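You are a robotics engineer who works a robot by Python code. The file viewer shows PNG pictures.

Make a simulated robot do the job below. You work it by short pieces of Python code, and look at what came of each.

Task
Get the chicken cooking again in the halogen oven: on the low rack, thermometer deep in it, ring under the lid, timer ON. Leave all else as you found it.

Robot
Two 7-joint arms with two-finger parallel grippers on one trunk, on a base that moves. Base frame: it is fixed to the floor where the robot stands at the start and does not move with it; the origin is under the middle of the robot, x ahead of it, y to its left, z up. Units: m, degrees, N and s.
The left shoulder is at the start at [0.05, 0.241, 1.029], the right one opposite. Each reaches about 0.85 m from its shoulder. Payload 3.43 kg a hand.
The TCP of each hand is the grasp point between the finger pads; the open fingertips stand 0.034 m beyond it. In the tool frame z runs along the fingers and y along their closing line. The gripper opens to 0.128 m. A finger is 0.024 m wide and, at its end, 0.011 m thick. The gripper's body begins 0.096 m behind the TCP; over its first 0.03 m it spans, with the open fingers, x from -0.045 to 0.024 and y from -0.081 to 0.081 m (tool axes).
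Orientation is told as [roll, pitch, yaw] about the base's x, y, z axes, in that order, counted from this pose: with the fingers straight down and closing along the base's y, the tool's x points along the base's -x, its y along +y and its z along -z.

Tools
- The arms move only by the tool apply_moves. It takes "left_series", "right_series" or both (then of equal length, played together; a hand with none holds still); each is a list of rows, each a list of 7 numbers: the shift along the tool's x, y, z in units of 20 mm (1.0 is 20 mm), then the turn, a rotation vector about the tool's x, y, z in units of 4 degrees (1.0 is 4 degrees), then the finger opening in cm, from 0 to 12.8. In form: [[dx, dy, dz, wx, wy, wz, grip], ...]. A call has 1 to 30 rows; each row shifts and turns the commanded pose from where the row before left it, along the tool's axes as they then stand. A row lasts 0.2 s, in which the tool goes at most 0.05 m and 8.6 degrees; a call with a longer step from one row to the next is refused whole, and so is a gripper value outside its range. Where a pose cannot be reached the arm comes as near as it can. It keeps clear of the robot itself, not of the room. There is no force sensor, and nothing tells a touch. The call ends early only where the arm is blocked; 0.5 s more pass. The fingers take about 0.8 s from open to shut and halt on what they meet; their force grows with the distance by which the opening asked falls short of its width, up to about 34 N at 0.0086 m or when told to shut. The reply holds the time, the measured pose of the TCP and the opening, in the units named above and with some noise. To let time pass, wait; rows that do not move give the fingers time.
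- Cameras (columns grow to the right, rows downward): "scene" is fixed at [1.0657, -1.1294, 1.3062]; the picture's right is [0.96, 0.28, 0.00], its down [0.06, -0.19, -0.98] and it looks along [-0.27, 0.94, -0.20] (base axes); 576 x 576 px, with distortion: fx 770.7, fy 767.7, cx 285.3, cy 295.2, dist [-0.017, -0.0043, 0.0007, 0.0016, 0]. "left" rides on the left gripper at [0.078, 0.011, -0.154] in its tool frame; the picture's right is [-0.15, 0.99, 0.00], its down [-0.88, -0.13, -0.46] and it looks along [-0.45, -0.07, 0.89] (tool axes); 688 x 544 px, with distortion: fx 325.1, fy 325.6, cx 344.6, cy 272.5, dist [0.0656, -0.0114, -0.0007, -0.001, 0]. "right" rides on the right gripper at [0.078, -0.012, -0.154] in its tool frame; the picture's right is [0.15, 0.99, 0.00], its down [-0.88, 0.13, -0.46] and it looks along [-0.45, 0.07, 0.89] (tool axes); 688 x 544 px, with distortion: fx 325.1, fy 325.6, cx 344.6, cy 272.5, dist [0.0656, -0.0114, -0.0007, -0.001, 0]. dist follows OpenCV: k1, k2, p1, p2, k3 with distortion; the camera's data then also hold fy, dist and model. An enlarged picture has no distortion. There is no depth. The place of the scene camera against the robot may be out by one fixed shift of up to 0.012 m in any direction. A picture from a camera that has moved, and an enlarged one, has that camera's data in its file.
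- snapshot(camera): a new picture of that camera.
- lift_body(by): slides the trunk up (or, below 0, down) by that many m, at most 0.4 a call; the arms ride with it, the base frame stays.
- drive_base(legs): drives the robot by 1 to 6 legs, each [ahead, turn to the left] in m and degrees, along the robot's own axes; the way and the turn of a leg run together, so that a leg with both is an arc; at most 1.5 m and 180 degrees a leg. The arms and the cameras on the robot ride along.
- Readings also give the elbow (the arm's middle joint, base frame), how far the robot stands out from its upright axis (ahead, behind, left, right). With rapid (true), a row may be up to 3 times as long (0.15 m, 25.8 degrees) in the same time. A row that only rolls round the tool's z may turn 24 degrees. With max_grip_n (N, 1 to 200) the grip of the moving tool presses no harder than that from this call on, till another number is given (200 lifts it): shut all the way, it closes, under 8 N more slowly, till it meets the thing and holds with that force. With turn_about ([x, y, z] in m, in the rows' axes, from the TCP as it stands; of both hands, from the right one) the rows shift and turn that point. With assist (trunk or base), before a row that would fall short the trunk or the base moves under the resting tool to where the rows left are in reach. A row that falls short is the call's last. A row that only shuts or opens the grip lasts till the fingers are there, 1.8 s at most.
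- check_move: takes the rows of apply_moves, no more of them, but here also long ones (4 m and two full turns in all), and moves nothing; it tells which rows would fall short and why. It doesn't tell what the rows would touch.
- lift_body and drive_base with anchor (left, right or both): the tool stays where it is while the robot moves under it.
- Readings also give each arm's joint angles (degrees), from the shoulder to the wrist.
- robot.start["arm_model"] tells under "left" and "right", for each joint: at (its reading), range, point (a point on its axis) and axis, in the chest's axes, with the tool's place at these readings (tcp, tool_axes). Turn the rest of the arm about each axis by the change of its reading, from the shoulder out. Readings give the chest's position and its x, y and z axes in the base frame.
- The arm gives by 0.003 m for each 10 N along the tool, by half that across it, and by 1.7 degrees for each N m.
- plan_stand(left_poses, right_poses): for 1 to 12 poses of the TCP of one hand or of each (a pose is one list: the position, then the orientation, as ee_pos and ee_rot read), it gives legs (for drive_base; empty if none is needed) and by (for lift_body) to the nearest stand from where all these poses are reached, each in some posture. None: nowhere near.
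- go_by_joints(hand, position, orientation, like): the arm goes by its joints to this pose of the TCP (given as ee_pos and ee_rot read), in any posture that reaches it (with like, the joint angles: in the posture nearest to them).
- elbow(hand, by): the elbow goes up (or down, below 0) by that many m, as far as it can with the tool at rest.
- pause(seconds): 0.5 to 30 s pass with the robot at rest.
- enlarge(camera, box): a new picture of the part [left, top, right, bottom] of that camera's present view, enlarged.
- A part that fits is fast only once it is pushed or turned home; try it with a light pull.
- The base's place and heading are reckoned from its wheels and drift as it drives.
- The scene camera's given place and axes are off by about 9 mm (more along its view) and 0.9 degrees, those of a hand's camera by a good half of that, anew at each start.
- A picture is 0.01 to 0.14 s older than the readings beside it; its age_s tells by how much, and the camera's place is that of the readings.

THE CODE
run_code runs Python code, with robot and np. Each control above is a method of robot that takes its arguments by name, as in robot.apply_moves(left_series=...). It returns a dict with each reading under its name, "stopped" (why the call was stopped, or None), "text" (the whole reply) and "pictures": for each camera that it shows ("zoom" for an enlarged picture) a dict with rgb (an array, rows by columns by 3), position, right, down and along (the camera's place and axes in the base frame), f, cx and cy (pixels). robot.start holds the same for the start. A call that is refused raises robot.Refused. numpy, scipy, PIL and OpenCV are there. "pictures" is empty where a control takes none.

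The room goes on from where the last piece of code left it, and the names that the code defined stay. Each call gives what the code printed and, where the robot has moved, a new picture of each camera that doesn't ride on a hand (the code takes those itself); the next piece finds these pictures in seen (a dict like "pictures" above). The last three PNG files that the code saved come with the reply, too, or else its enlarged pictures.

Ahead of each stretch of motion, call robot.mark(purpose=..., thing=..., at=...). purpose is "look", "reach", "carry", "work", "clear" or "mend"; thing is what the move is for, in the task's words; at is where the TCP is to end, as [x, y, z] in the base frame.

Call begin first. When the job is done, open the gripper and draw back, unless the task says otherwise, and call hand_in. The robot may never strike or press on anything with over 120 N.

Request:
begin()

```text
The code runs in /workdir/runs/start0.
time_s: 0.0
left_ee_pos: [0.408, 0.1645, 1.163]
left_ee_rot: [-0.1, 0.1, 0.0]
left_grip_width: 0.1282
left_joint angles: [144.1, 25.3, -104.2, 70.4, -46.2, 115.2, -130.9]
left_elbow: [0.2271, 0.3543, 1.2577]
right_ee_pos: [0.4188, -0.1361, 1.0687]
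right_ee_rot: [0.0, 0.0, 0.0]
right_grip_width: 0.1279
right_joint angles: [119.3, 28.6, -79.0, 86.0, -63.7, 115.2, -114.0]
right_elbow: [0.2967, -0.37, 1.1716]
trunk travel left (down, up): [-0.2, 0.201]
robot x, y, heading: [-0.0014, -0.0016, -0.2]
stands out: [0.464, 0.28, 0.426, 0.44]
chest position: [-0.0001, 0.0004, 1.0286]
chest axes: [[1.0, 0.0, 0.0], [0.0, 1.0, 0.0], [0.0, 0.0, 1.0]]
at 0 s; pictures: scene
```

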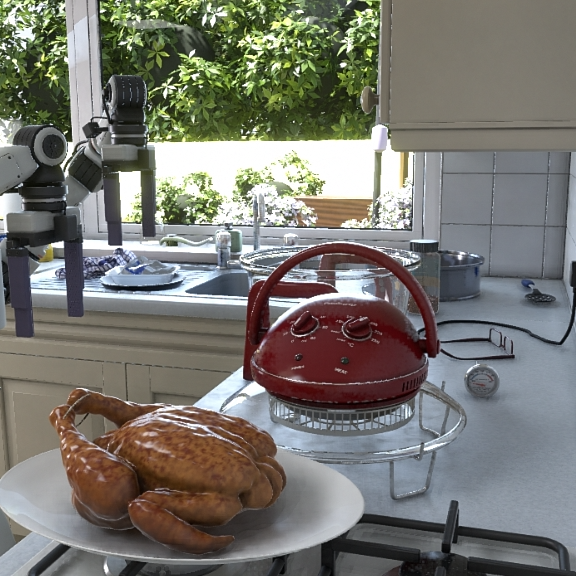

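```python
import pprint
print({k:v for k,v in robot.start.items() if k not in('pictures','text')})
print(robot.start['text'])
from PIL import Image
for c in ['left','right']:
    r=robot.snapshot(camera=c)
    p=r['pictures'][c]
    print({k:v for k,v in p.items() if k!='rgb'})
    Image.fromarray(p['rgb']).save(c+'.png')
print({k:v for k,v in robot.start['pictures']['scene'].items() if k!='rgb'})
```

```text
{'stopped': None, 'time_s': 0.0, 'left_ee_pos': [0.408, 0.1645, 1.163], 'left_ee_rot': [-0.1, 0.1, 0.0], 'left_grip_width': 0.1282, 'left_joint angles': [144.1, 25.3, -104.2, 70.4, -46.2, 115.2, -130.9], 'left_elbow': [0.2271, 0.3543, 1.2577], 'right_ee_pos': [0.4188, -0.1361, 1.0687], 'right_ee_rot': [0.0, 0.0, 0.0], 'right_grip_width': 0.1279, 'right_joint angles': [119.3, 28.6, -79.0, 86.0, -63.7, 115.2, -114.0], 'right_elbow': [0.2967, -0.37, 1.1716], 'trunk travel left (down, up)': [-0.2, 0.201], 'robot x, y, heading': [-0.0014, -0.0016, -0.2], 'stands out': [0.464, 0.28, 0.426, 0.44], 'chest position': [-0.0001, 0.0004, 1.0286], 'chest axes': [[1.0, 0.0, 0.0], [0.0, 1.0, 0.0], [0.0, 0.0, 1.0]], 'arm_model': {'left': {'at': [144.09, 25.35, -104.21, 70.44, -46.24, 115.16, -130.95], 'range': [[-66.0, 170.0], [-23.0, 147.0], [-147.0, 147.0], [2.0, 144.0], [-164.0, 164.0], [-115.0, 115.0], [-172.0, 172.0]], 'point': [[0.05, 0.1767, 0.0], [0.05, 0.2411, 0.0], [0.0993, 0.281, 0.0681], [0.2232, 0.3563, 0.2308], [0.2872, 0.3048, 0.2842], [0.4085, 0.1656, 0.3711], [0.4085, 0.1655, 0.3161]], 'axis': [[0.0, -1.0, 0.0], [-0.8099, 0.0, 0.5865], [-0.5301, -0.4281, -0.732], [0.7235, 0.2219, -0.6537], [-0.5942, 0.6822, -0.426], [0.7542, 0.6566, -0.0005], [-0.0003, 0.001, 1.0]], 'slides': [False, False, False, False, False, False, False], 'tcp': [0.4085, 0.1654, 0.1351], 'tool_axes':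 [[-1.0, -0.0016, -0.0003], [-0.0016, 1.0, -0.001], [0.0003, -0.001, -1.0]]}, 'right': {'at': [119.31, 28.63, -79.02, 86.03, -63.66, 115.16, -114.05], 'range': [[-66.0, 170.0], [-23.0, 147.0], [-147.0, 147.0], [2.0, 144.0], [-164.0, 164.0], [-115.0, 115.0], [-172.0, 172.0]], 'point': [[0.05, -0.1768, 0.0], [0.05, -0.2412, 0.0], [0.1212, -0.2857, 0.04], [0.2936, -0.3724, 0.1411], [0.3439, -0.3039, 0.19], [0.4191, -0.1353, 0.2767], [0.4191, -0.1353, 0.2217]], 'axis': [[0.0, -1.0, 0.0], [0.4896, 0.0, -0.872], [0.7654, -0.4791, 0.4297], [-0.5602, -0.1672, 0.8113], [0.369, 0.8265, 0.4252], [-0.9132, 0.4076, 0.0003], [-0.0003, 0.0001, -1.0]], 'slides': [False, False, False, False, False, False, False], 'tcp': [0.4191, -0.1352, 0.0407], 'tool_axes': [[-1.0, 0.0001, 0.0003], [0.0001, 1.0, 0.0001], [-0.0003, 0.0001, -1.0]]}}}
time_s: 0.0
left_ee_pos: [0.408, 0.1645, 1.163]
left_ee_rot: [-0.1, 0.1, 0.0]
left_grip_width: 0.1282
left_joint angles: [144.1, 25.3, -104.2, 70.4, -46.2, 115.2, -130.9]
left_elbow: [0.2271, 0.3543, 1.2577]
right_ee_pos: [0.4188, -0.1361, 1.0687]
right_ee_rot: [0.0, 0.0, 0.0]
right_grip_width: 0.1279
right_joint angles: [119.3, 28.6, -79.0, 86.0, -63.7, 115.2, -114.0]
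right_elbow: [0.2967, -0.37, 1.1716]
trunk travel left (down, up): [-0.2, 0.201]
robot x, y, heading: [-0.0014, -0.0016, -0.2]
stands out: [0.464, 0.28, 0.426, 0.44]
chest position: [-0.0001, 0.0004, 1.0286]
chest axes: [[1.0, 0.0, 0.0], [0.0, 1.0, 0.0], [0.0, 0.0, 1.0]]
{'position': array([0.3322, 0.177 , 1.3175]), 'right': array([ 0.145 ,  0.9895, -0.0015]), 'down': array([ 0.8805, -0.1284,  0.4562]), 'along': array([ 0.4512, -0.0674, -0.8898]), 'f': 325.1, 'cx': 344.6, 'cy': 272.5, 'fy': 325.6, 'dist': array([ 0.0656, -0.0114, -0.0007, -0.001 ,  0.    ]), 'model': 'radial', 'age_s': 0.033}
{'position': array([ 0.3412, -0.1467,  1.2226]), 'right': array([-1.463e-01,  9.892e-01,  5.000e-04]), 'down': array([0.8809, 0.1301, 0.4552]), 'along': array([ 0.4501,  0.067 , -0.8905]), 'f': 325.1, 'cx': 344.6, 'cy': 272.5, 'fy': 325.6, 'dist': array([ 0.0656, -0.0114, -0.0007, -0.001 ,  0.    ]), 'model': 'radial', 'age_s': 0.045}
{'position': array([ 1.0657, -1.1294,  1.3062]), 'right': array([0.9602, 0.2793, 0.    ]), 'down': array([ 0.0556, -0.191 , -0.98  ]), 'along': array([-0.2737,  0.941 , -0.1989]), 'f': 770.7, 'cx': 285.3, 'cy': 295.2, 'fy': 767.7, 'dist': array([-0.017 , -0.0043,  0.0007,  0.0016,  0.    ]), 'model': 'radial', 'age_s': 0.022}
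at 0 s; pictures: left.png, right.png
```

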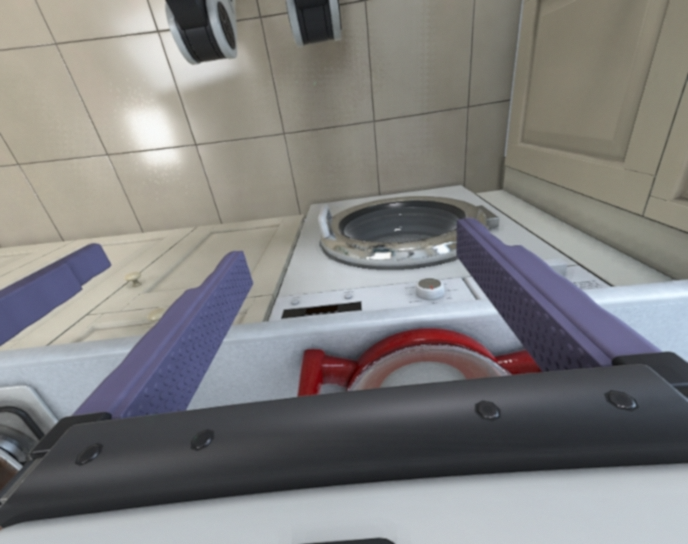

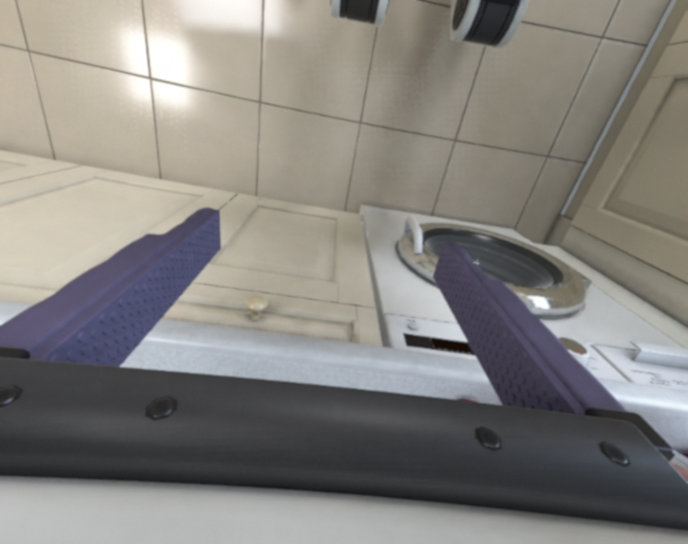

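```python
def zoom(cam,box,name):
    r=robot.enlarge(camera=cam,box=box)
    p=r['pictures']['zoom']
    Image.fromarray(p['rgb']).save(name+'.png')
    return p
z1=zoom('scene',[210,210,490,490],'z1')
z2=zoom('scene',[376,220,576,420],'z2')
z3=zoom('scene',[0,300,380,576],'z3')
print({k:v for k,v in z1.items() if k!='rgb'}, z1['rgb'].shape)
```

```text
{'position': array([ 1.0657, -1.1294,  1.3062]), 'right': array([0.9602, 0.2793, 0.    ]), 'down': array([ 0.0556, -0.191 , -0.98  ]), 'along': array([-0.2737,  0.941 , -0.1989]), 'f': 1577.6, 'cx': 155.6, 'cy': 175.2, 'age_s': 0.022} (576, 576, 3)
at 0 s; pictures: z1.png, z2.png, z3.png
```

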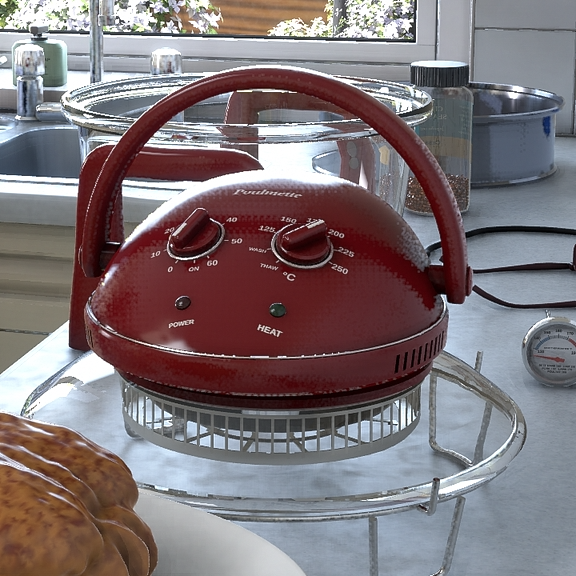

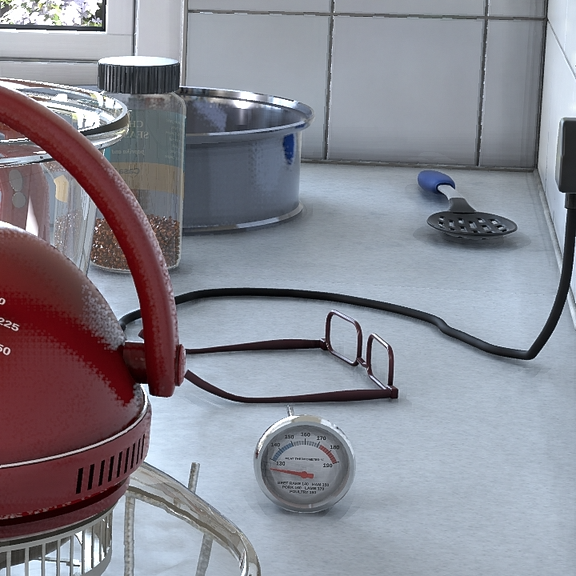

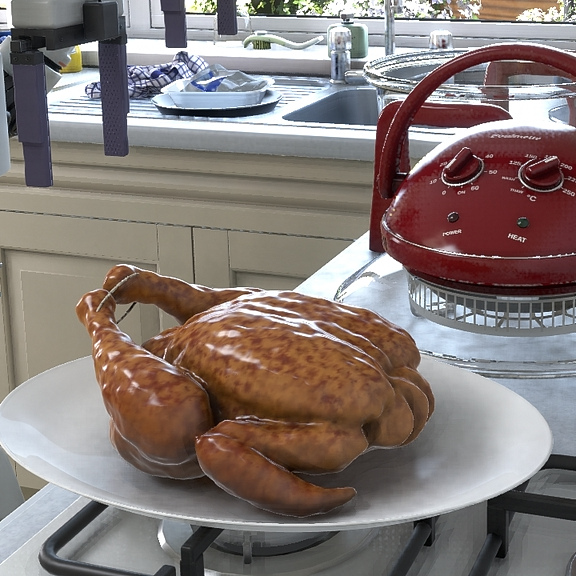

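```python
import cv2
from scipy.spatial.transform import Rotation as Rot
np.set_printoptions(precision=4,suppress=True)
def ray(p,u,v):
    f=p['f']; fy=p.get('fy',f)
    if 'dist' in p and p['dist'] is not None:
        K=np.array([[f,0,p['cx']],[0,fy,p['cy']],[0,0,1.]])
        x,y=cv2.undistortPoints(np.array([[[u,v]]],float),K,np.array(p['dist']))[0,0]
    else:
        x,y=(u-p['cx'])/f,(v-p['cy'])/fy
    d=x*np.array(p['right'])+y*np.array(p['down'])+np.array(p['along'])
    return np.array(p['position'],float),d/np.linalg.norm(d)
def atz(p,u,v,z):
    o,d=ray(p,u,v); return o+d*(z-o[2])/d[2]
def proj(p,X):
    X=np.atleast_2d(X)-np.array(p['position'])
    c=np.stack([X@np.array(p['right']),X@np.array(p['down']),X@np.array(p['along'])],1)
    f=p['f']; fy=p.get('fy',f)
    K=np.array([[f,0,p['cx']],[0,fy,p['cy']],[0,0,1.]])
    d=np.array(p['dist']) if p.get('dist') is not None else np.zeros(5)
    return cv2.projectPoints(c,np.zeros(3),np.zeros(3),K,d)[0][:,0]
def tri(*obs):
    A=np.zeros((3,3));b=np.zeros(3);rs=[]
    for p,u,v in obs:
        o,d=ray(p,u,v);M=np.eye(3)-np.outer(d,d);A+=M;b+=M@o;rs.append((o,M))
    X=np.linalg.solve(A,b)
    return X,np.array([np.linalg.norm(M@(X-o)) for o,M in rs])
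S0=robot.start['pictures']['scene']
L0=robot.snapshot(camera='left')['pictures']['left']
R0=robot.snapshot(camera='right')['pictures']['right']
for z in (0.8,0.85,0.88,0.9,0.92):
    print(z,'edge L',atz(L0,20,349,z),atz(L0,670,283,z),'R',atz(R0,170,320,z),'S',atz(S0,243,367,z),atz(S0,195,405,z),atz(S0,10,552,z))
print(tri((L0,312,351),(S0,247,378)))
print(tri((L0,430,286),(R0,573,347)))
```

```text
0.8 edge L [ 0.6684 -0.5029  0.8   ] [0.6965 0.6928 0.8   ] R [ 0.6757 -0.3695  0.8   ] S [0.5061 0.4521 0.8   ] [0.5009 0.1854 0.8   ] [ 0.4906 -0.3853  0.8   ]
0.85 edge L [ 0.6359 -0.4372  0.85  ] [0.6613 0.643  0.85  ] R [ 0.6361 -0.3431  0.85  ] S [0.5614 0.2959 0.85  ] [0.5567 0.0555 0.85  ] [ 0.5474 -0.4588  0.85  ]
0.88 edge L [ 0.6164 -0.3978  0.88  ] [0.6402 0.6131 0.88  ] R [ 0.6124 -0.3273  0.88  ] S [0.5945 0.2021 0.88  ] [ 0.5902 -0.0224  0.88  ] [ 0.5815 -0.5029  0.88  ]
0.9 edge L [ 0.6034 -0.3715  0.9   ] [0.6261 0.5931 0.9   ] R [ 0.5965 -0.3168  0.9   ] S [0.6166 0.1396 0.9   ] [ 0.6125 -0.0743  0.9   ] [ 0.6042 -0.5323  0.9   ]
0.92 edge L [ 0.5904 -0.3452  0.92  ] [0.612  0.5732 0.92  ] R [ 0.5807 -0.3062  0.92  ] S [0.6387 0.0772 0.92  ] [ 0.6348 -0.1263  0.92  ] [ 0.6269 -0.5617  0.92  ]
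(array([0.6579, 0.0708, 0.9101]), array([0.011, 0.011]))
(array([0.6557, 0.2931, 0.7745]), array([0.0034, 0.0034]))
at 0 s; pictures: none, as the robot has not moved
```

```python
for n,u,v,z in [('therm',482,398,.9),('stand foot',395,497,.9),('stand foot2',428,492,.9),('ring R',480,294,.9),('ring front',440,301,.9),('jar',421,314,.9),('handle foot',247,379,.9),('plate c',180,510,.95),('chick',175,470,1.0),('spoon',540,300,.9),('wall corner',561,279,.9),('glass L',221,412,.96),('glass R',466,420,.96),('glassF',345,461,.96),('bowlL',240,262,1.1),('bowlR',421,262,1.1),('bowlF',330,279,1.1),('bowlB',330,246,1.1)]:
    print(n,atz(S0,u,v,z))
z4=zoom('scene',[225,225,435,335],'z4')
z5=zoom('scene',[280,290,400,380],'z5')
z6=zoom('scene',[200,360,480,510],'z6')
```

```text
therm [1.0396 0.0847 0.9   ]
stand foot [ 0.9568 -0.3017  0.9   ]
stand foot2 [ 0.992 -0.278  0.9  ]
ring R [1.0014 0.9536 0.9   ]
ring front [0.907  0.8312 0.9   ]
jar [0.8774 0.6667 0.9   ]
handle foot [0.6469 0.074  0.9   ]
plate c [ 0.7726 -0.4906  0.95  ]
chick [ 0.7766 -0.5077  1.    ]
spoon [1.153  0.9162 0.9   ]
wall corner [1.2226 1.2539 0.9   ]
glass L [ 0.7221 -0.2456  0.96  ]
glass R [ 1.0275 -0.1867  0.96  ]
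glassF [ 0.9077 -0.3525  0.96  ]
bowlL [0.6275 0.0997 1.1   ]
bowlR [0.9246 0.1862 1.1   ]
bowlF [ 0.8121 -0.0173  1.1   ]
bowlB [0.73   0.3395 1.1   ]
at 0 s; pictures: z4.png, z5.png, z6.png
```

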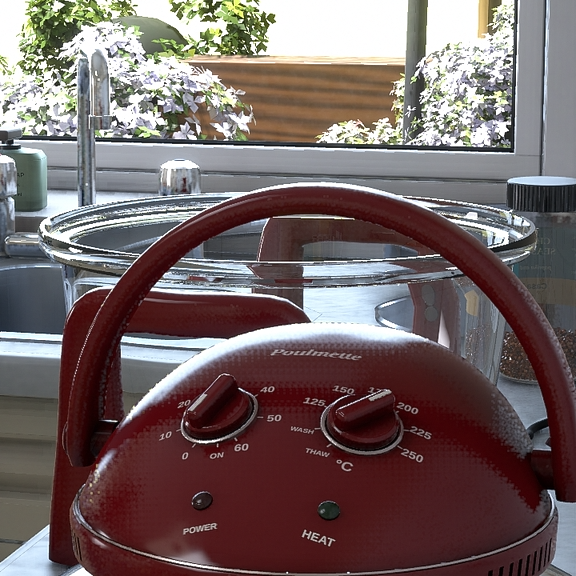

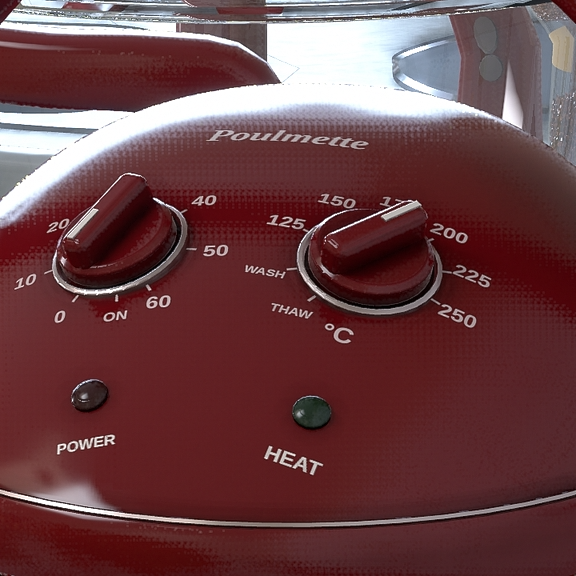

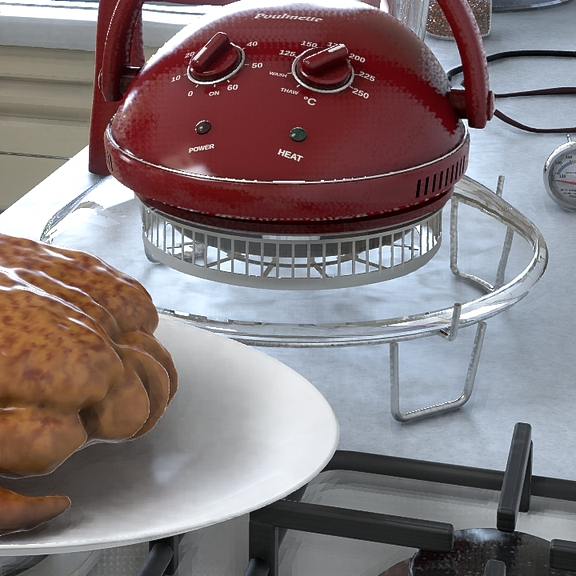

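```python
robot.mark(purpose="reach",thing="chicken",at=[0.419,-0.136,1.265])
r=robot.lift_body(by=0.195)
print(r['text'])
PICS={}
def snap(cam,name):
    r=robot.snapshot(camera=cam); p=r['pictures'][cam]; PICS[name]=p
    Image.fromarray(p['rgb']).save(name+'.png'); return p
L1=snap('left','L1');R1=snap('right','R1')
```

```text
time_s: 2.9
left_ee_pos: [0.4087, 0.1645, 1.3578]
left_ee_rot: [-0.1, 0.1, 0.0]
left_grip_width: 0.1282
left_joint angles: [144.1, 25.4, -104.3, 70.6, -46.2, 115.1, -130.9]
left_elbow: [0.2217, 0.356, 1.4557]
right_ee_pos: [0.4193, -0.1359, 1.2648]
right_ee_rot: [0.0, 0.0, 0.0]
right_grip_width: 0.1279
right_joint angles: [119.3, 28.7, -79.1, 86.1, -63.7, 115.1, -114.0]
right_elbow: [0.2945, -0.3739, 1.3648]
trunk travel left (down, up): [-0.395, 0.006]
robot x, y, heading: [-0.0014, -0.0016, -0.2]
stands out: [0.465, 0.28, 0.427, 0.44]
chest position: [0.0008, -0.0003, 1.2243]
chest axes: [[1.0, 0.0, -0.0002], [0.0, 1.0, 0.0], [0.0002, 0.0, 1.0]]
at 3 s; pictures: scene, L1.png, R1.png
```

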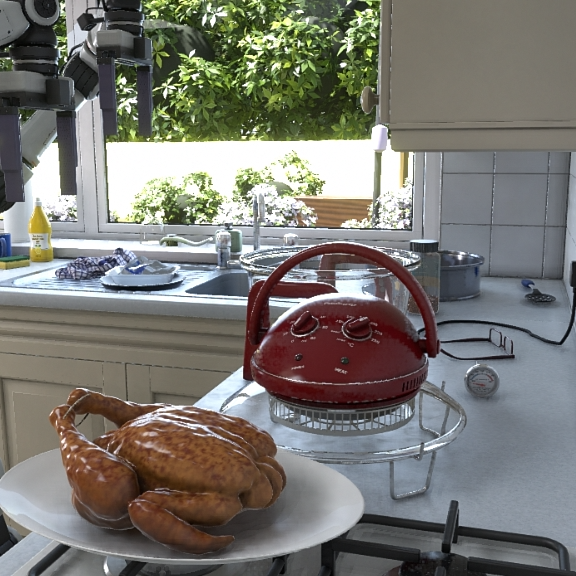

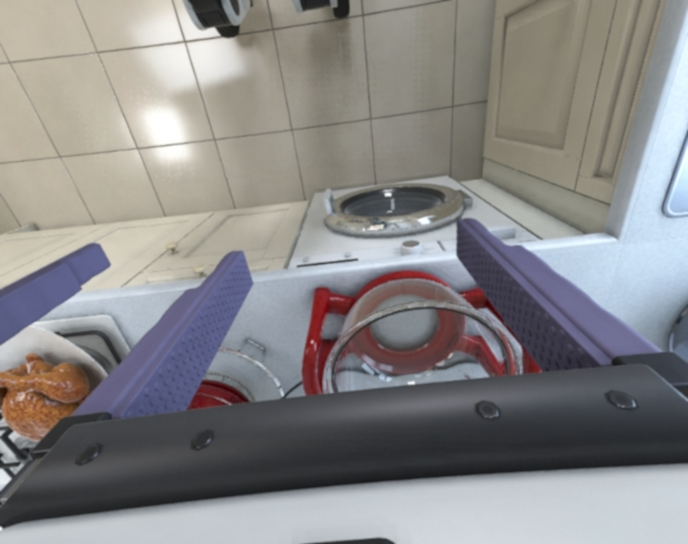

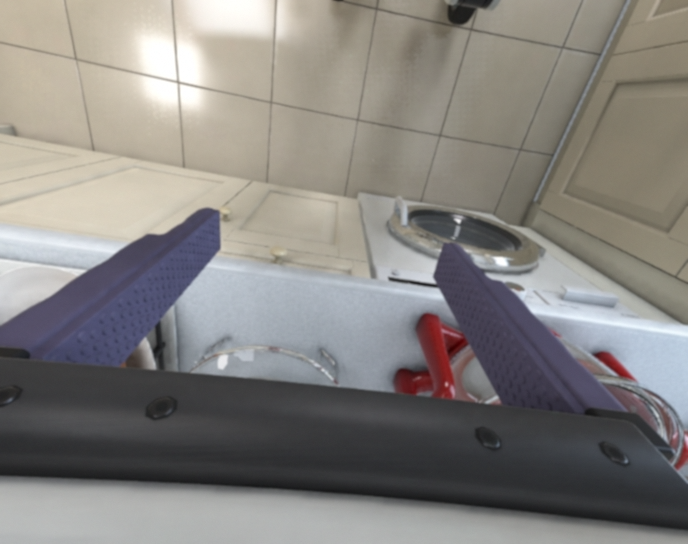

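```python
a=zoom('left',[290,240,550,420],'a')
b=zoom('left',[0,290,180,480],'b')
c=zoom('left',[560,180,688,400],'c')
print('corner',atz(L1,615,238,.9),'ring edge',atz(L1,670,335,.95),'chick',atz(L1,45,395,1.0),'sink',atz(L1,665,212,.9))
print('edge',atz(L1,90,292,.9),atz(L1,600,234,.9))
print('floor',atz(L1,483,178,0),atz(L1,300,203,0))
print('wheels',atz(L1,228,36,0.03),atz(L1,342,15,0.03))
```

```text
corner [0.6423 0.6597 0.9   ] ring edge [0.8525 0.7707 0.95  ] chick [ 0.7847 -0.5144  1.    ] sink [0.6023 0.7342 0.9   ]
edge [ 0.6115 -0.4065  0.9   ] [0.6296 0.6308 0.9   ]
floor [0.7163 0.7457 0.    ] [ 0.7067 -0.0915  0.    ]
wheels [ 0.0689 -0.2155  0.03  ] [0.066  0.2037 0.03  ]
at 3 s; pictures: a.png, b.png, c.png
```

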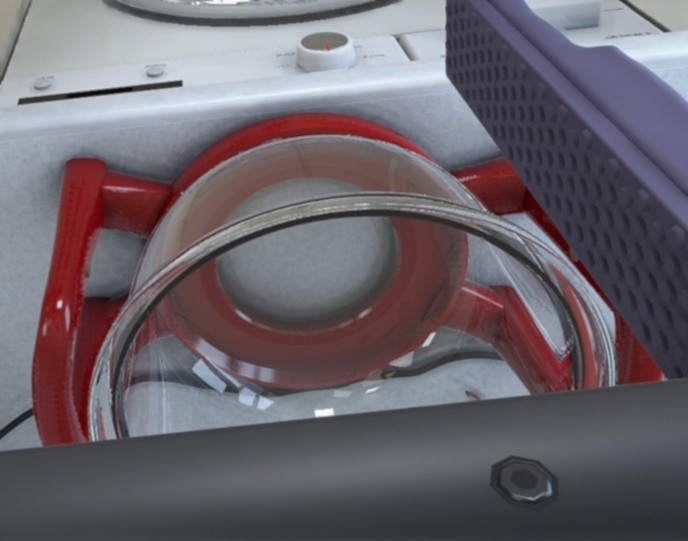

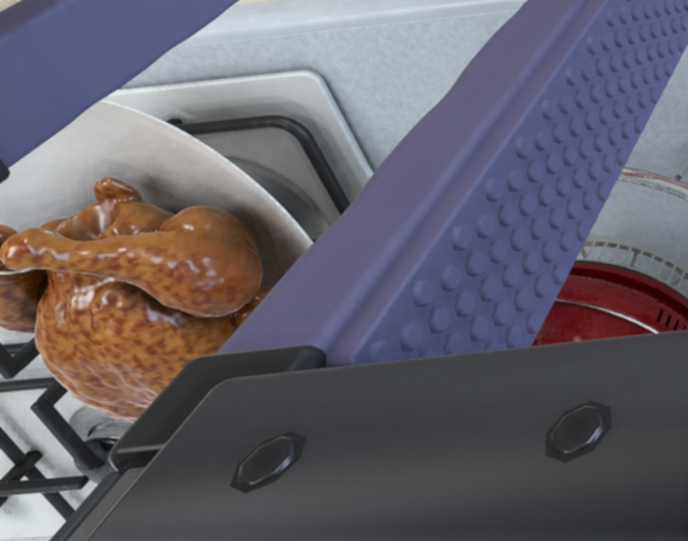

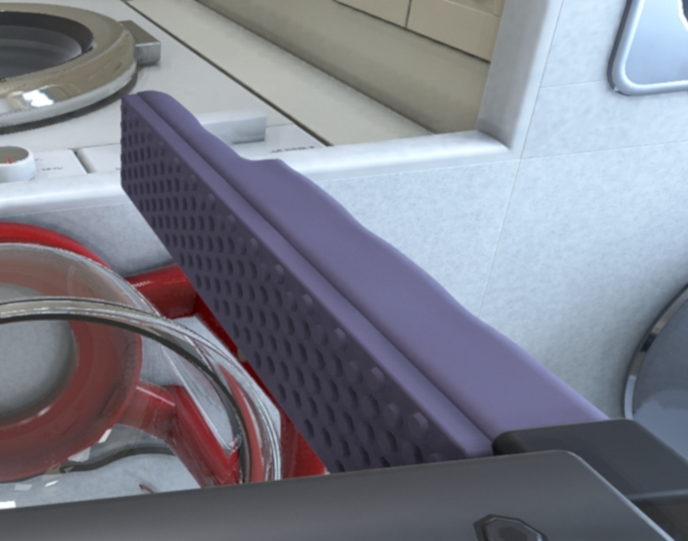

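```python
a=zoom('scene',[0,190,260,330],'a')
b=zoom('scene',[370,220,500,330],'b')
c=zoom('scene',[330,440,576,576],'c')
```

```text
at 3 s; pictures: a.png, b.png, c.png
```

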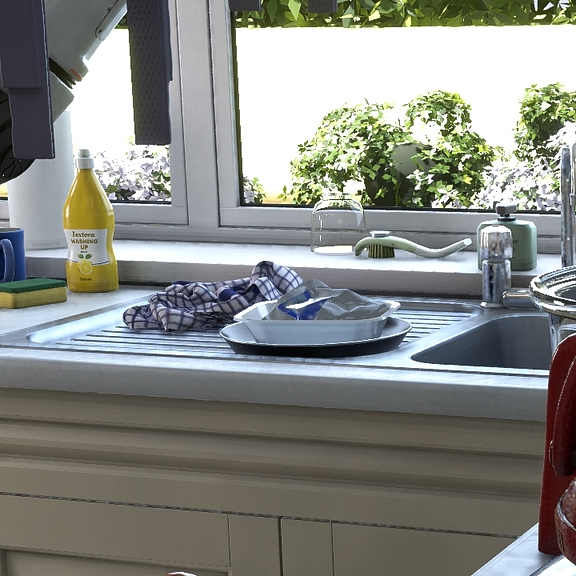

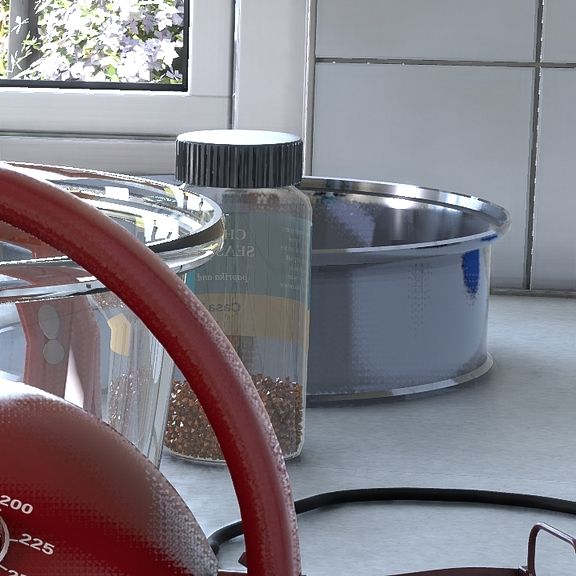

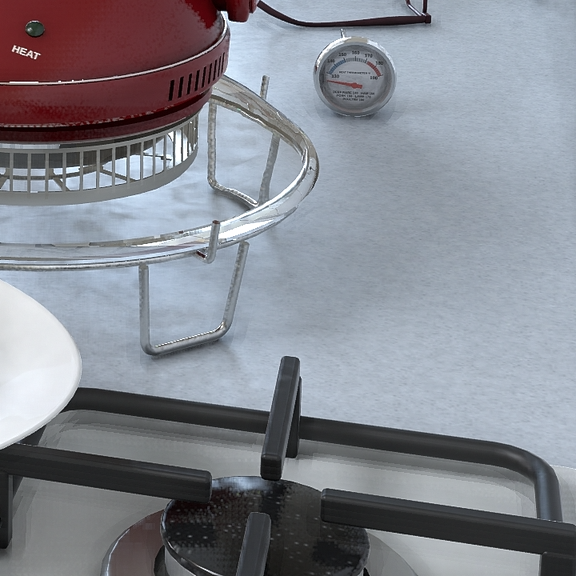

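```python
from scipy.spatial.transform import Slerp
from scipy.optimize import least_squares
R00=np.diag([-1.,1,-1])
def Rof(rpy): return Rot.from_euler('xyz',rpy,degrees=True).as_matrix()@R00
def rpyof(R): return Rot.from_matrix(R@R00).as_euler('xyz',degrees=True)
ST={}
def upd(r):
    ST.update({k:v for k,v in r.items() if k not in('pictures',)}); return r
upd(robot.snapshot(camera='scene'))
GR={'left':12.8,'right':12.8}
def pose(h): return np.array(ST[h+'_ee_pos'],float),Rof(ST[h+'_ee_rot'])
def Rz(a): return Rot.from_euler('z',a,degrees=True).as_matrix()
def Rax(ax,a): ax=np.array(ax,float); return Rot.from_rotvec(ax/np.linalg.norm(ax)*np.radians(a)).as_matrix()
def unit(v): v=np.array(v,float); return v/np.linalg.norm(v)
def Rzy(z,y):
    z=unit(z);y=np.array(y,float);y=unit(y-z*(y@z));return np.stack([np.cross(y,z),y,z],1)
def Rzx(z,x):
    z=unit(z);x=np.array(x,float);x=unit(x-z*(x@z));return np.stack([x,np.cross(z,x),z],1)
def ang(Ra,Rb): return np.degrees(np.linalg.norm(Rot.from_matrix(Ra.T@Rb).as_rotvec()))
def path(start,wps,v=0.04,w=7.5,smooth=2,n=None):
    """start,(wps): (pos,R,grip). returns dense list of poses, one per row, corners rounded, eased"""
    P=[start]+list(wps)
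    T=[0.]
    for a,b in zip(P[:-1],P[1:]):
        T.append(T[-1]+max(np.linalg.norm(np.array(b[0])-np.array(a[0]))/v,ang(a[1],b[1])/w,1e-3))
    T=np.array(T)
    if n is None: n=int(np.ceil(T[-1]))+(1 if T[-1]>2 else 0)
    wts=np.ones(n)
    if n>3: wts[0]=wts[-1]=0.5
    s=np.cumsum(wts)/wts.sum()*T[-1]
    sl=Slerp(T,Rot.from_matrix([p[1] for p in P]))
    pos=np.array([p[0] for p in P],float); g=np.array([p[2] for p in P],float)
    out=[]
    for t in s:
        d=min(smooth*0.5,t,T[-1]-t); d=max(d,0)
        ts=np.clip(t+np.linspace(-d,d,7),0,T[-1])
        p=np.array([np.interp(ts,T,pos[:,k]).mean() for k in range(3)])
        R=sl(ts).mean().as_matrix()
        out.append((p,R,float(np.interp(t,T,g))))
    return out
def rows_of(start,poses):
    p,R=start[0],start[1];rows=[]
    for q,Q,g in poses:
        rows.append([float(x) for x in list(R.T@(q-p)/0.02)+list(np.degrees(Rot.from_matrix(R.T@Q).as_rotvec())/4)]+[float(np.clip(g,0,12.8))])
        p,R=q,Q
    return rows
def cur(h): p,R=pose(h); return (p,R,GR[h])
def brief():
    for h in('left','right'): print(h,ST[h+'_ee_pos'],ST[h+'_ee_rot'],'w',ST[h+'_grip_width'],'q',ST[h+'_joint angles'],'el',ST[h+'_elbow'])
    print('base',ST['robot x, y, heading'],'chest',ST['chest position'],'t',ST['time_s'],'stopped',ST['stopped'])
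# arm model
AM=robot.start['arm_model']
def fk(h,q,full=False):
    m=AM[h];R=np.eye(3);t=np.zeros(3);pts=[]
    for i in range(7):
        a=np.array(m['axis'][i]);a=a/np.linalg.norm(a);p=np.array(m['point'][i])
        pts.append(R@p+t)
        Ri=Rot.from_rotvec(a*np.radians(q[i]-m['at'][i])).as_matrix()
        t=t+R@(p-Ri@p);R=R@Ri
    tcp=R@np.array(m['tcp'])+t;Rt=R@np.array(m['tool_axes']).T
    return (tcp,Rt,np.array(pts)) if full else (tcp,Rt)
def chest():
    return np.array(ST['chest position']),np.array(ST['chest axes']).T
def ik(h,p,R,q0,ch=None,wreg=0.002):
    c,C=ch if ch is not None else chest()
    pl=C.T@(np.array(p)-c);Rl=C.T@R
    rg=np.array(AM[h]['range']);lo=rg[:,0]+1;hi=rg[:,1]-1
    q0=np.clip(np.array(q0,float),lo+.1,hi-.1)
    def f(q):
        t,Q=fk(h,q)
        return np.r_[(t-pl)*10,Rot.from_matrix(Q@Rl.T).as_rotvec()*2,wreg*np.radians(q-q0)]
    s=least_squares(f,q0,bounds=(lo,hi),x_scale=50,max_nfev=60)
    t,Q=fk(h,s.x)
    return s.x,np.linalg.norm(t-pl),ang(Q,Rl)
for h in('left','right'):
    t,Q=fk(h,ST[h+'_joint angles']);c,C=chest();print(c+C@t,rpyof(C@Q))
pl=path(cur('left'),[(np.array([0.52,0.25,1.42]),Rof([0,-35,25]),12.8)],n=7)
pr=path(cur('right'),[(np.array([0.52,-0.25,1.40]),Rof([0,-32,-20]),12.8)],n=7)
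r=robot.check_move(left_series=rows_of(cur('left'),pl),right_series=rows_of(cur('right'),pr));print(r['text'])
```

```text
Traceback (most recent call last):
  File "code8", line 77, in <module>
    t,Q=fk(h,ST[h+'_joint angles']);c,C=chest();print(c+C@t,rpyof(C@Q))
             ~~^^^^^^^^^^^^^^^^^^^
KeyError: 'left_joint angles'
at 3 s; pictures: none, as the robot has not moved
```

```python
print(ST.keys()); print([k for k in r.keys()])
ST.update({'left_ee_pos': [0.4087, 0.1645, 1.3578],'left_ee_rot': [-0.1, 0.1, 0.0],'left_grip_width': 0.1282,'left_joint angles': [144.1, 25.4, -104.3, 70.6, -46.2, 115.1, -130.9],'left_elbow': [0.2217, 0.356, 1.4557],'right_ee_pos': [0.4193, -0.1359, 1.2648],'right_ee_rot': [0.0, 0.0, 0.0],'right_grip_width': 0.1279,'right_joint angles': [119.3, 28.7, -79.1, 86.1, -63.7, 115.1, -114.0],'right_elbow': [0.2945, -0.3739, 1.3648],'robot x, y, heading': [-0.0014, -0.0016, -0.2],'chest position': [0.0008, -0.0003, 1.2243],'chest axes': [[1.0, 0.0, -0.0002], [0.0, 1.0, 0.0], [0.0002, 0.0, 1.0]]})
for h in('left','right'):
    t,Q=fk(h,ST[h+'_joint angles']);c,C=chest();print(c+C@t,rpyof(C@Q))
pl=path(cur('left'),[(np.array([0.55,0.25,1.42]),Rof([0,-35,25]),12.8)],n=7)
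pr=path(cur('right'),[(np.array([0.55,-0.25,1.38]),Rof([0,-32,-20]),12.8)],n=7)
r=robot.check_move(left_series=rows_of(cur('left'),pl),right_series=rows_of(cur('right'),pr));print(r)
```

```text
dict_keys(['stopped', 'text', 'taken'])
['stopped', 'text', 'time_s', 'left_ee_pos', 'left_ee_rot', 'left_grip_width', 'left_joint angles', 'left_elbow', 'right_ee_pos', 'right_ee_rot', 'right_grip_width', 'right_joint angles', 'right_elbow', 'trunk travel left (down, up)', 'robot x, y, heading', 'stands out', 'chest position', 'chest axes', 'pictures']
[0.4092 0.1652 1.3586] [-0.0033  0.0463  0.1153]
[ 0.4201 -0.1359  1.2644] [-0.0204  0.0078 -0.1113]
{'stopped': None, 'text': 'every row is in reach', 'every row is in reach': '', 'pictures': {}}
at 3 s; pictures: scene
```

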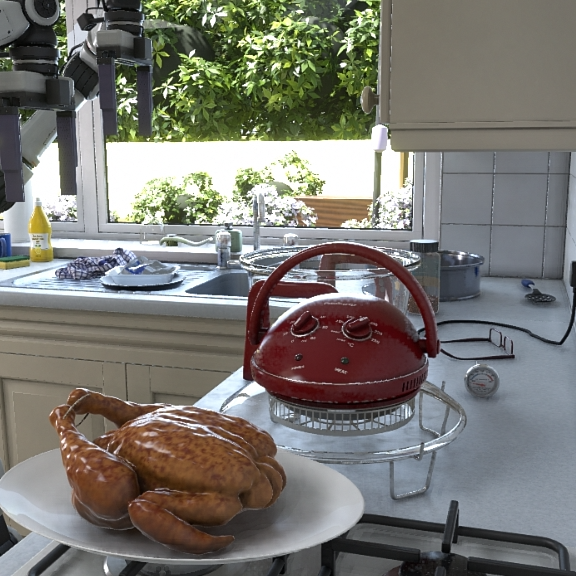

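```python
robot.mark(purpose="look",thing="low rack",at=[0.55,0.25,1.42])
r=upd(robot.apply_moves(left_series=rows_of(cur('left'),pl),right_series=rows_of(cur('right'),pr)));brief()
print(r['pictures'].keys())
L2=snap('left','L2');R2=snap('right','R2')
```

```text
left [0.5492, 0.2516, 1.4213] [0.0, -35.1, 25.0] w 0.1282 q [149.4, 22.6, -116.9, 61.9, -72.7, 96.2, -126.7] el [0.2067, 0.3462, 1.4714]
right [0.5492, -0.25, 1.3807] [-0.1, -32.0, -19.9] w 0.1279 q [140.9, 29.7, -104.1, 69.8, -80.5, 99.1, -125.6] el [0.2323, -0.3776, 1.4382]
base [-0.0014, -0.0016, -0.2] chest [0.0004, -0.0003, 1.2246] t 4.8 stopped None
dict_keys([])
at 5 s; pictures: scene, L2.png, R2.png
```

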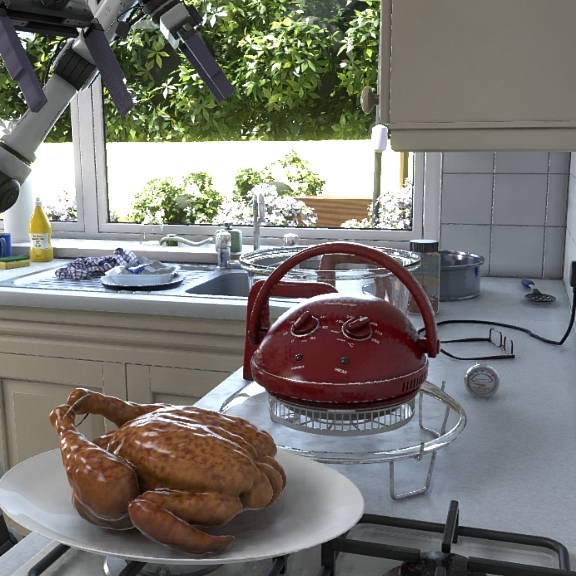

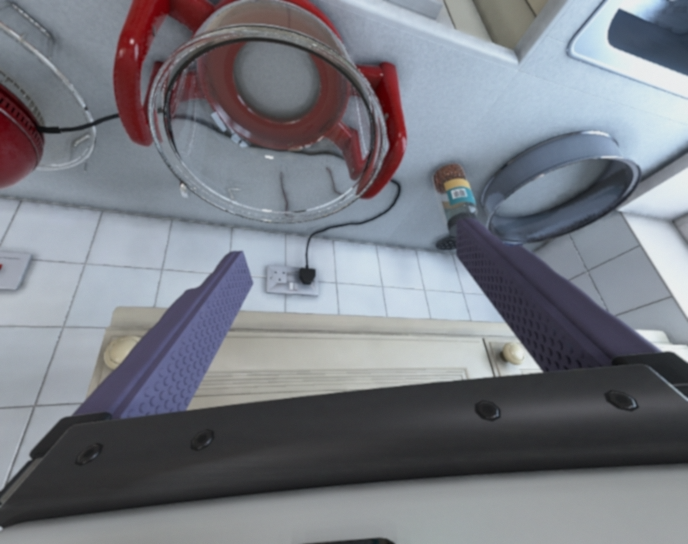

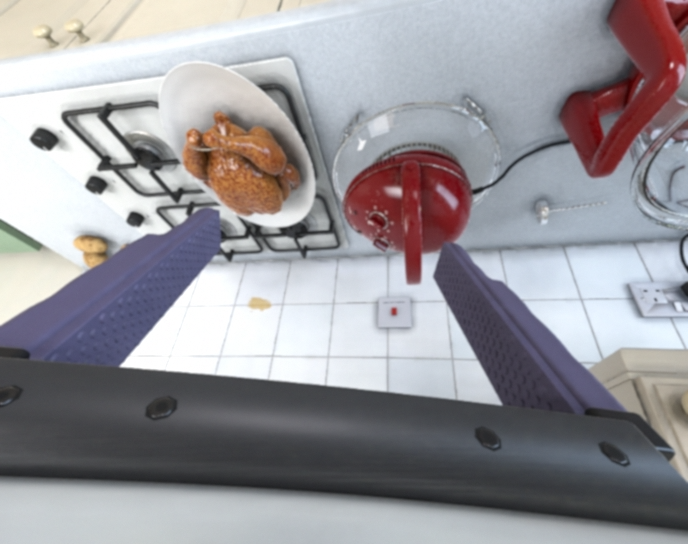

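```python
a=zoom('left',[420,0,688,270],'a')
b=zoom('right',[0,60,300,300],'b')
c=zoom('left',[110,0,420,310],'c')
```

```text
at 5 s; pictures: a.png, b.png, c.png
```

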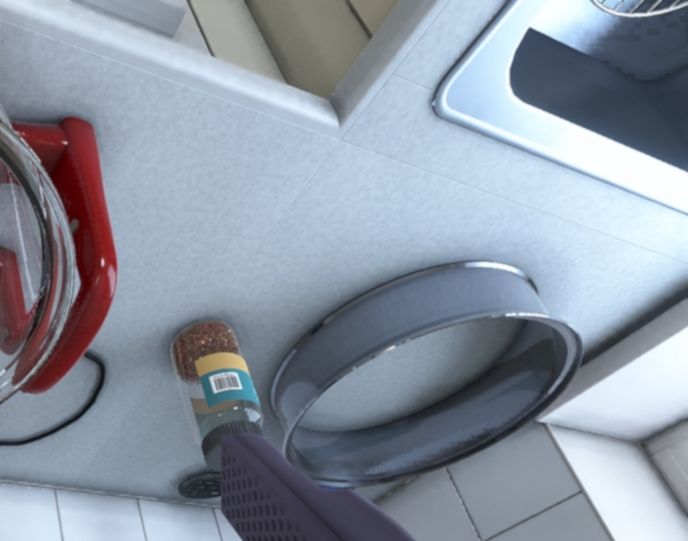

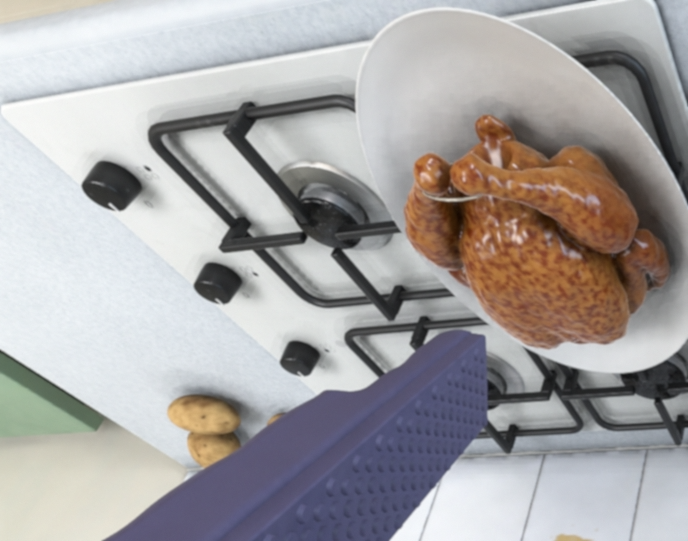

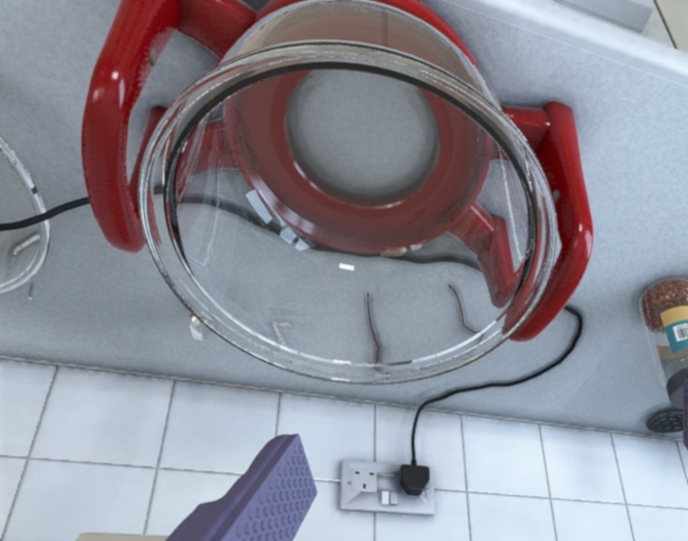

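```python
a=zoom('left',[590,0,688,80],'a')
b=zoom('left',[255,250,335,310],'b')
c=zoom('right',[320,90,620,300],'c')
print('rack',[atz(L2,668,6,z) for z in(.72,.76,.8)])
print('sink corner',atz(L2,570,52,.9),atz(L2,688,100,.9),atz(L2,610,35,.9), 'counter corner',atz(L2,520,62,.9))
print('socket',tri((L2,307,274),(S0,573,272)),tri((L2,265,265),(R2,629,283)))
print('cup knob',tri((L2,120,352),(S0,368,100)))
print('cup corner',tri((L2,115,307),(S0,392,150)),tri((L2,115,307),(R2,620,348)))
def circ_fit(obs,x0,tilt=False):
    # obs: list of (p,u,v) on a level circle; x0=(cx,cy,z,r)
    rays=[ray(*o) for o in obs]
    def f(x):
        return [ (np.hypot(*( (o+d*(x[2]-o[2])/d[2])[:2]-x[:2]))-x[3])*abs(d[2]) for o,d in rays]
    s=least_squares(f,x0);return s.x,np.abs(s.fun).max()
print(circ_fit([(L2,147,100),(L2,250,27),(L2,388,140),(L2,280,223),(L2,180,180),(L2,350,65),(L2,170,55),(S0,239.5,259),(S0,421,260),(S0,330,279)],[.77,.2,1.1,.16]))
print('therm',tri((S0,482,380),(R2,541,211)), atz(R2,607,203,.9))
```

```text
rack [array([0.5415, 1.0344, 0.72  ]), array([0.5346, 0.9916, 0.76  ]), array([0.5277, 0.9488, 0.8   ])]
sink corner [0.6035 0.7444 0.9   ] [0.6176 1.0884 0.9   ] [0.5654 0.7894 0.9   ] counter corner [0.6392 0.6669 0.9   ]
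socket (array([1.1876, 0.3793, 1.0681]), array([0.0052, 0.0052])) (array([1.2422, 0.2707, 1.0212]), array([0.0032, 0.0032]))
cup knob (array([0.8484, 0.0792, 1.3726]), array([0.0066, 0.0066]))
cup corner (array([0.8935, 0.048 , 1.298 ]), array([0.0079, 0.0079])) (array([0.9161, 0.0424, 1.2946]), array([0.0027, 0.0027]))
(array([0.7842, 0.2451, 1.0844, 0.1746]), np.float64(0.004828417285143943))
therm (array([1.0388, 0.0531, 0.9397]), array([0., 0.])) [1.0797 0.1999 0.9   ]
at 5 s; pictures: a.png, b.png, c.png
```

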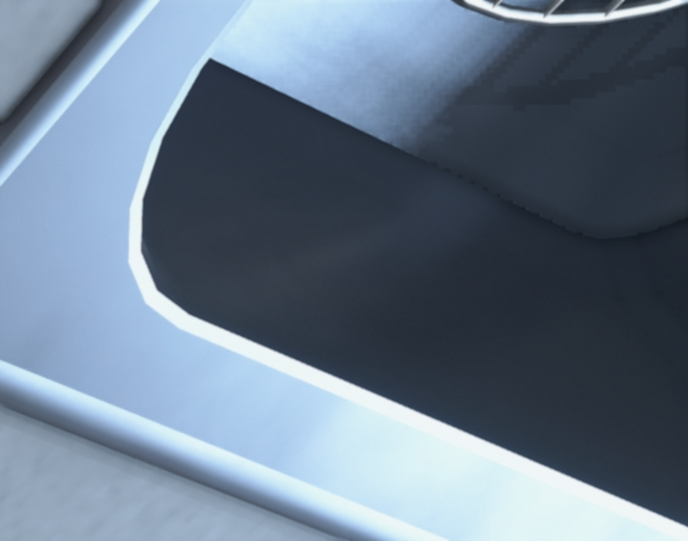

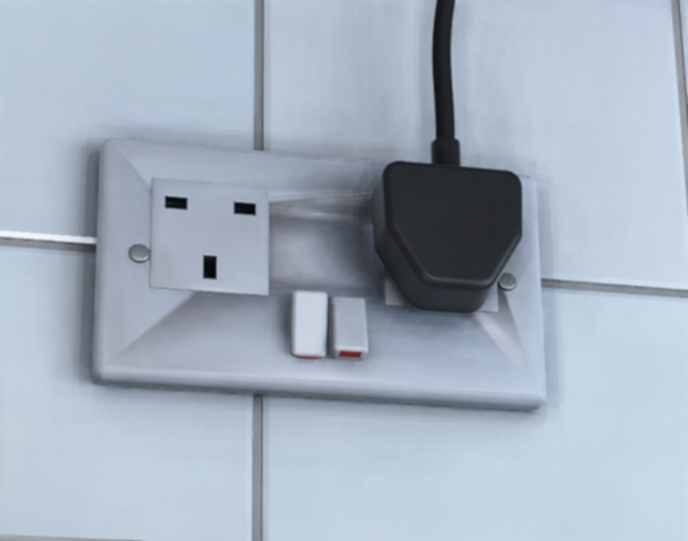

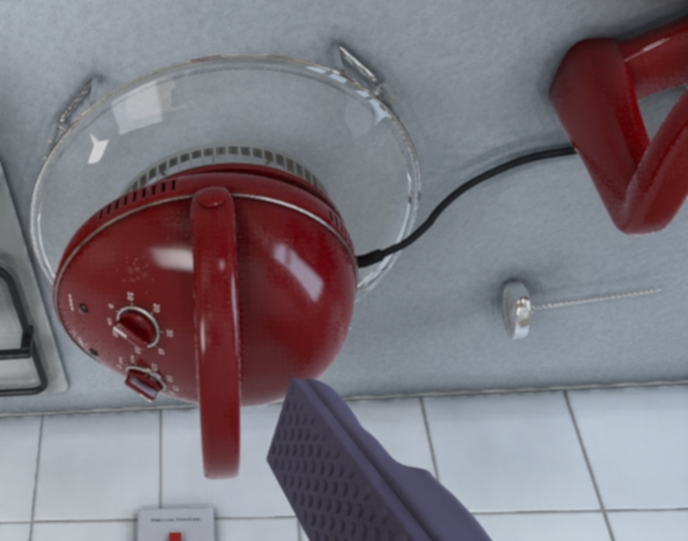

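```python
print('wheelR',tri((L0,205,62),(R0,360,22)),'wheelL',tri((L0,316,42),(R0,487,44)))
print('sink L',atz(S0,186,292,.9),atz(S0,222,273,.9),atz(S0,248,296,.9),'edge',atz(S0,100,299,.9),atz(S0,240,305,.9))
print('ring',circ_fit([(L2,488,228),(L2,510,243),(L2,641,176),(L2,615,156),(L2,560,167),(L2,510,192),(L2,590,224),(S0,485,260),(S0,445,268),(S0,445,252)],[.87,1,.99,.16]))
def chest_at(x,y,hd,z): return np.array([x,y,z]),Rz(hd)
qR=ST['right_joint angles'];qL=ST['left_joint angles']
for bx,by,hd,zc in [(0.2,0.38,90,1.15),(0.25,0.38,90,1.15),(0.25,0.38,90,1.2),(0.25,0.38,80,1.2),(0.25,0.42,90,1.22)]:
    ch=chest_at(bx,by,hd,zc);print(bx,by,hd,zc)
    for p,yaw in [([.41,.97,.78],90),([.41,.97,1.0],90),([.41,.9,1.1],90),([.6,.6,1.18],45),([.78,.245,1.16],0),([.78,.245,.97],0)]:
        q,e,a=ik('right',p,Rof([0,0,yaw]),qR,ch);print('  ',p,q.round(0),round(e,3),round(a,1))
```

```text
wheelR (array([ 0.2033, -0.1354,  0.3963]), array([0.0045, 0.0045])) wheelL (array([0.2013, 0.1281, 0.3944]), array([0.0035, 0.0035]))
sink L [0.2363 0.7593 0.9   ] [0.222  1.0704 0.9   ] [0.4153 0.7547 0.9   ] edge [0.0592 0.6108 0.9   ] [0.4327 0.6424 0.9   ]
ring (array([0.8834, 0.9907, 0.9845, 0.1695]), np.float64(0.006484764025055578))
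0.2 0.38 90 1.15
   [0.41, 0.97, 0.78] [  86.   23. -111.   56.  -80.   69. -148.] 0.0 0.0
   [0.41, 0.97, 1.0] [ 107.   25. -106.   60.  -72.   90. -147.] 0.0 0.0
   [0.41, 0.9, 1.1] [ 120.   33. -105.   76.  -66.   99. -138.] 0.0 0.0
   [0.6, 0.6, 1.18] [ 169.   74. -125.  120.  -51.  114.  -86.] 0.083 2.0
   [0.78, 0.245, 1.16] [140.  60.  20.  91.  65. 112. 100.] 0.0 0.0
   [0.78, 0.245, 0.97] [  22.  146. -111.   99.  -29.   52. -171.] 0.042 15.4
0.25 0.38 90 1.15
   [0.41, 0.97, 0.78] [  85.   16. -111.   54.  -80.   69. -144.] 0.0 0.0
   [0.41, 0.97, 1.0] [ 106.   19. -105.   58.  -72.   90. -143.] 0.0 0.0
   [0.41, 0.9, 1.1] [ 119.   26. -103.   74.  -65.   98. -134.] 0.0 0.0
   [0.6, 0.6, 1.18] [ 169.   73. -119.  124.  -44.  114.  -79.] 0.046 1.7
   [0.78, 0.245, 1.16] [136.  62.  17. 100.  63. 114.  89.] 0.0 0.0
   [0.78, 0.245, 0.97] [  83.  146.  -87.   90.  -82.  114. -145.] 0.086 25.0
0.25 0.38 90 1.2
   [0.41, 0.97, 0.78] [  79.   13. -111.   46.  -81.   66. -147.] 0.0 0.0
   [0.41, 0.97, 1.0] [ 102.   20. -107.   60.  -74.   85. -142.] 0.0 0.0
   [0.41, 0.9, 1.1] [ 116.   28. -105.   79.  -67.   92. -132.] 0.0 0.0
   [0.6, 0.6, 1.18] [ 169.   78. -123.  131.  -49.  114.  -78.] 0.03 0.4
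   [0.78, 0.245, 1.16] [133.  57.  30. 107.  62. 102.  91.] 0.0 0.0
   [0.78, 0.245, 0.97] [  16.  146. -117.  119.  -31.   26. -171.] 0.037 12.7
0.25 0.38 80 1.2
   [0.41, 0.97, 0.78] [  73.  -14. -114.    8.  -73.   71. -168.] 0.003 0.8
   [0.41, 0.97, 1.0] [  98.   -0. -104.   38.  -74.   88. -153.] 0.0 0.0
   [0.41, 0.9, 1.1] [ 112.   12. -101.   64.  -68.   93. -139.] 0.0 0.0
   [0.6, 0.6, 1.18] [ 150.   72. -108.  124.  -52.  111.  -88.] 0.0 0.0
   [0.78, 0.245, 1.16] [ 169.   64. -146.  143.  -40.  114.  -36.] 0.275 36.5
   [0.78, 0.245, 0.97] [  16.  146. -102.  119.  -31.   32. -171.] 0.034 8.0
0.25 0.42 90 1.22
   [0.41, 0.97, 0.78] [  80.   19. -115.   61.  -85.   61. -137.] 0.0 0.0
   [0.41, 0.97, 1.0] [ 104.   26. -109.   76.  -75.   80. -134.] 0.0 0.0
   [0.41, 0.9, 1.1] [ 117.   33. -107.   92.  -67.   88. -125.] 0.0 0.0
   [0.6, 0.6, 1.18] [ 169.   82. -119.  140.  -44.  114.  -70.] 0.043 1.9
   [0.78, 0.245, 1.16] [143.  61.  25. 104.  64.  98.  89.] 0.0 0.0
   [0.78, 0.245, 0.97] [   6.  136. -138.  114. -135.  -38.  -75.] 0.0 0.0
at 5 s; pictures: none, as the robot has not moved
```

```python
robot.mark(purpose="reach",thing="low rack",at=[0.41,0.95,1.1])
r=upd(robot.drive_base(legs=[[0.314,90],[0.16,0]]));brief();print(ST['stands out'])
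L3=snap('left','L3');R3=snap('right','R3')
```

```text
left [-0.0825, 0.893, 1.4222] [0.0, -35.3, 117.6] w 0.1282 q [149.4, 22.4, -116.9, 61.8, -72.9, 96.4, -126.2] el [-0.1611, 0.5503, 1.4727]
right [0.4176, 0.9139, 1.3803] [-0.1, -32.1, 72.6] w 0.1279 q [140.9, 29.7, -104.0, 69.8, -80.6, 99.2, -125.6] el [0.5579, 0.601, 1.44]
base [0.1923, 0.3556, 92.4] chest [0.1908, 0.355, 1.2224] t 10.6 stopped None
[0.607, 0.28, 0.416, 0.447]
at 11 s; pictures: scene, L3.png, R3.png
```

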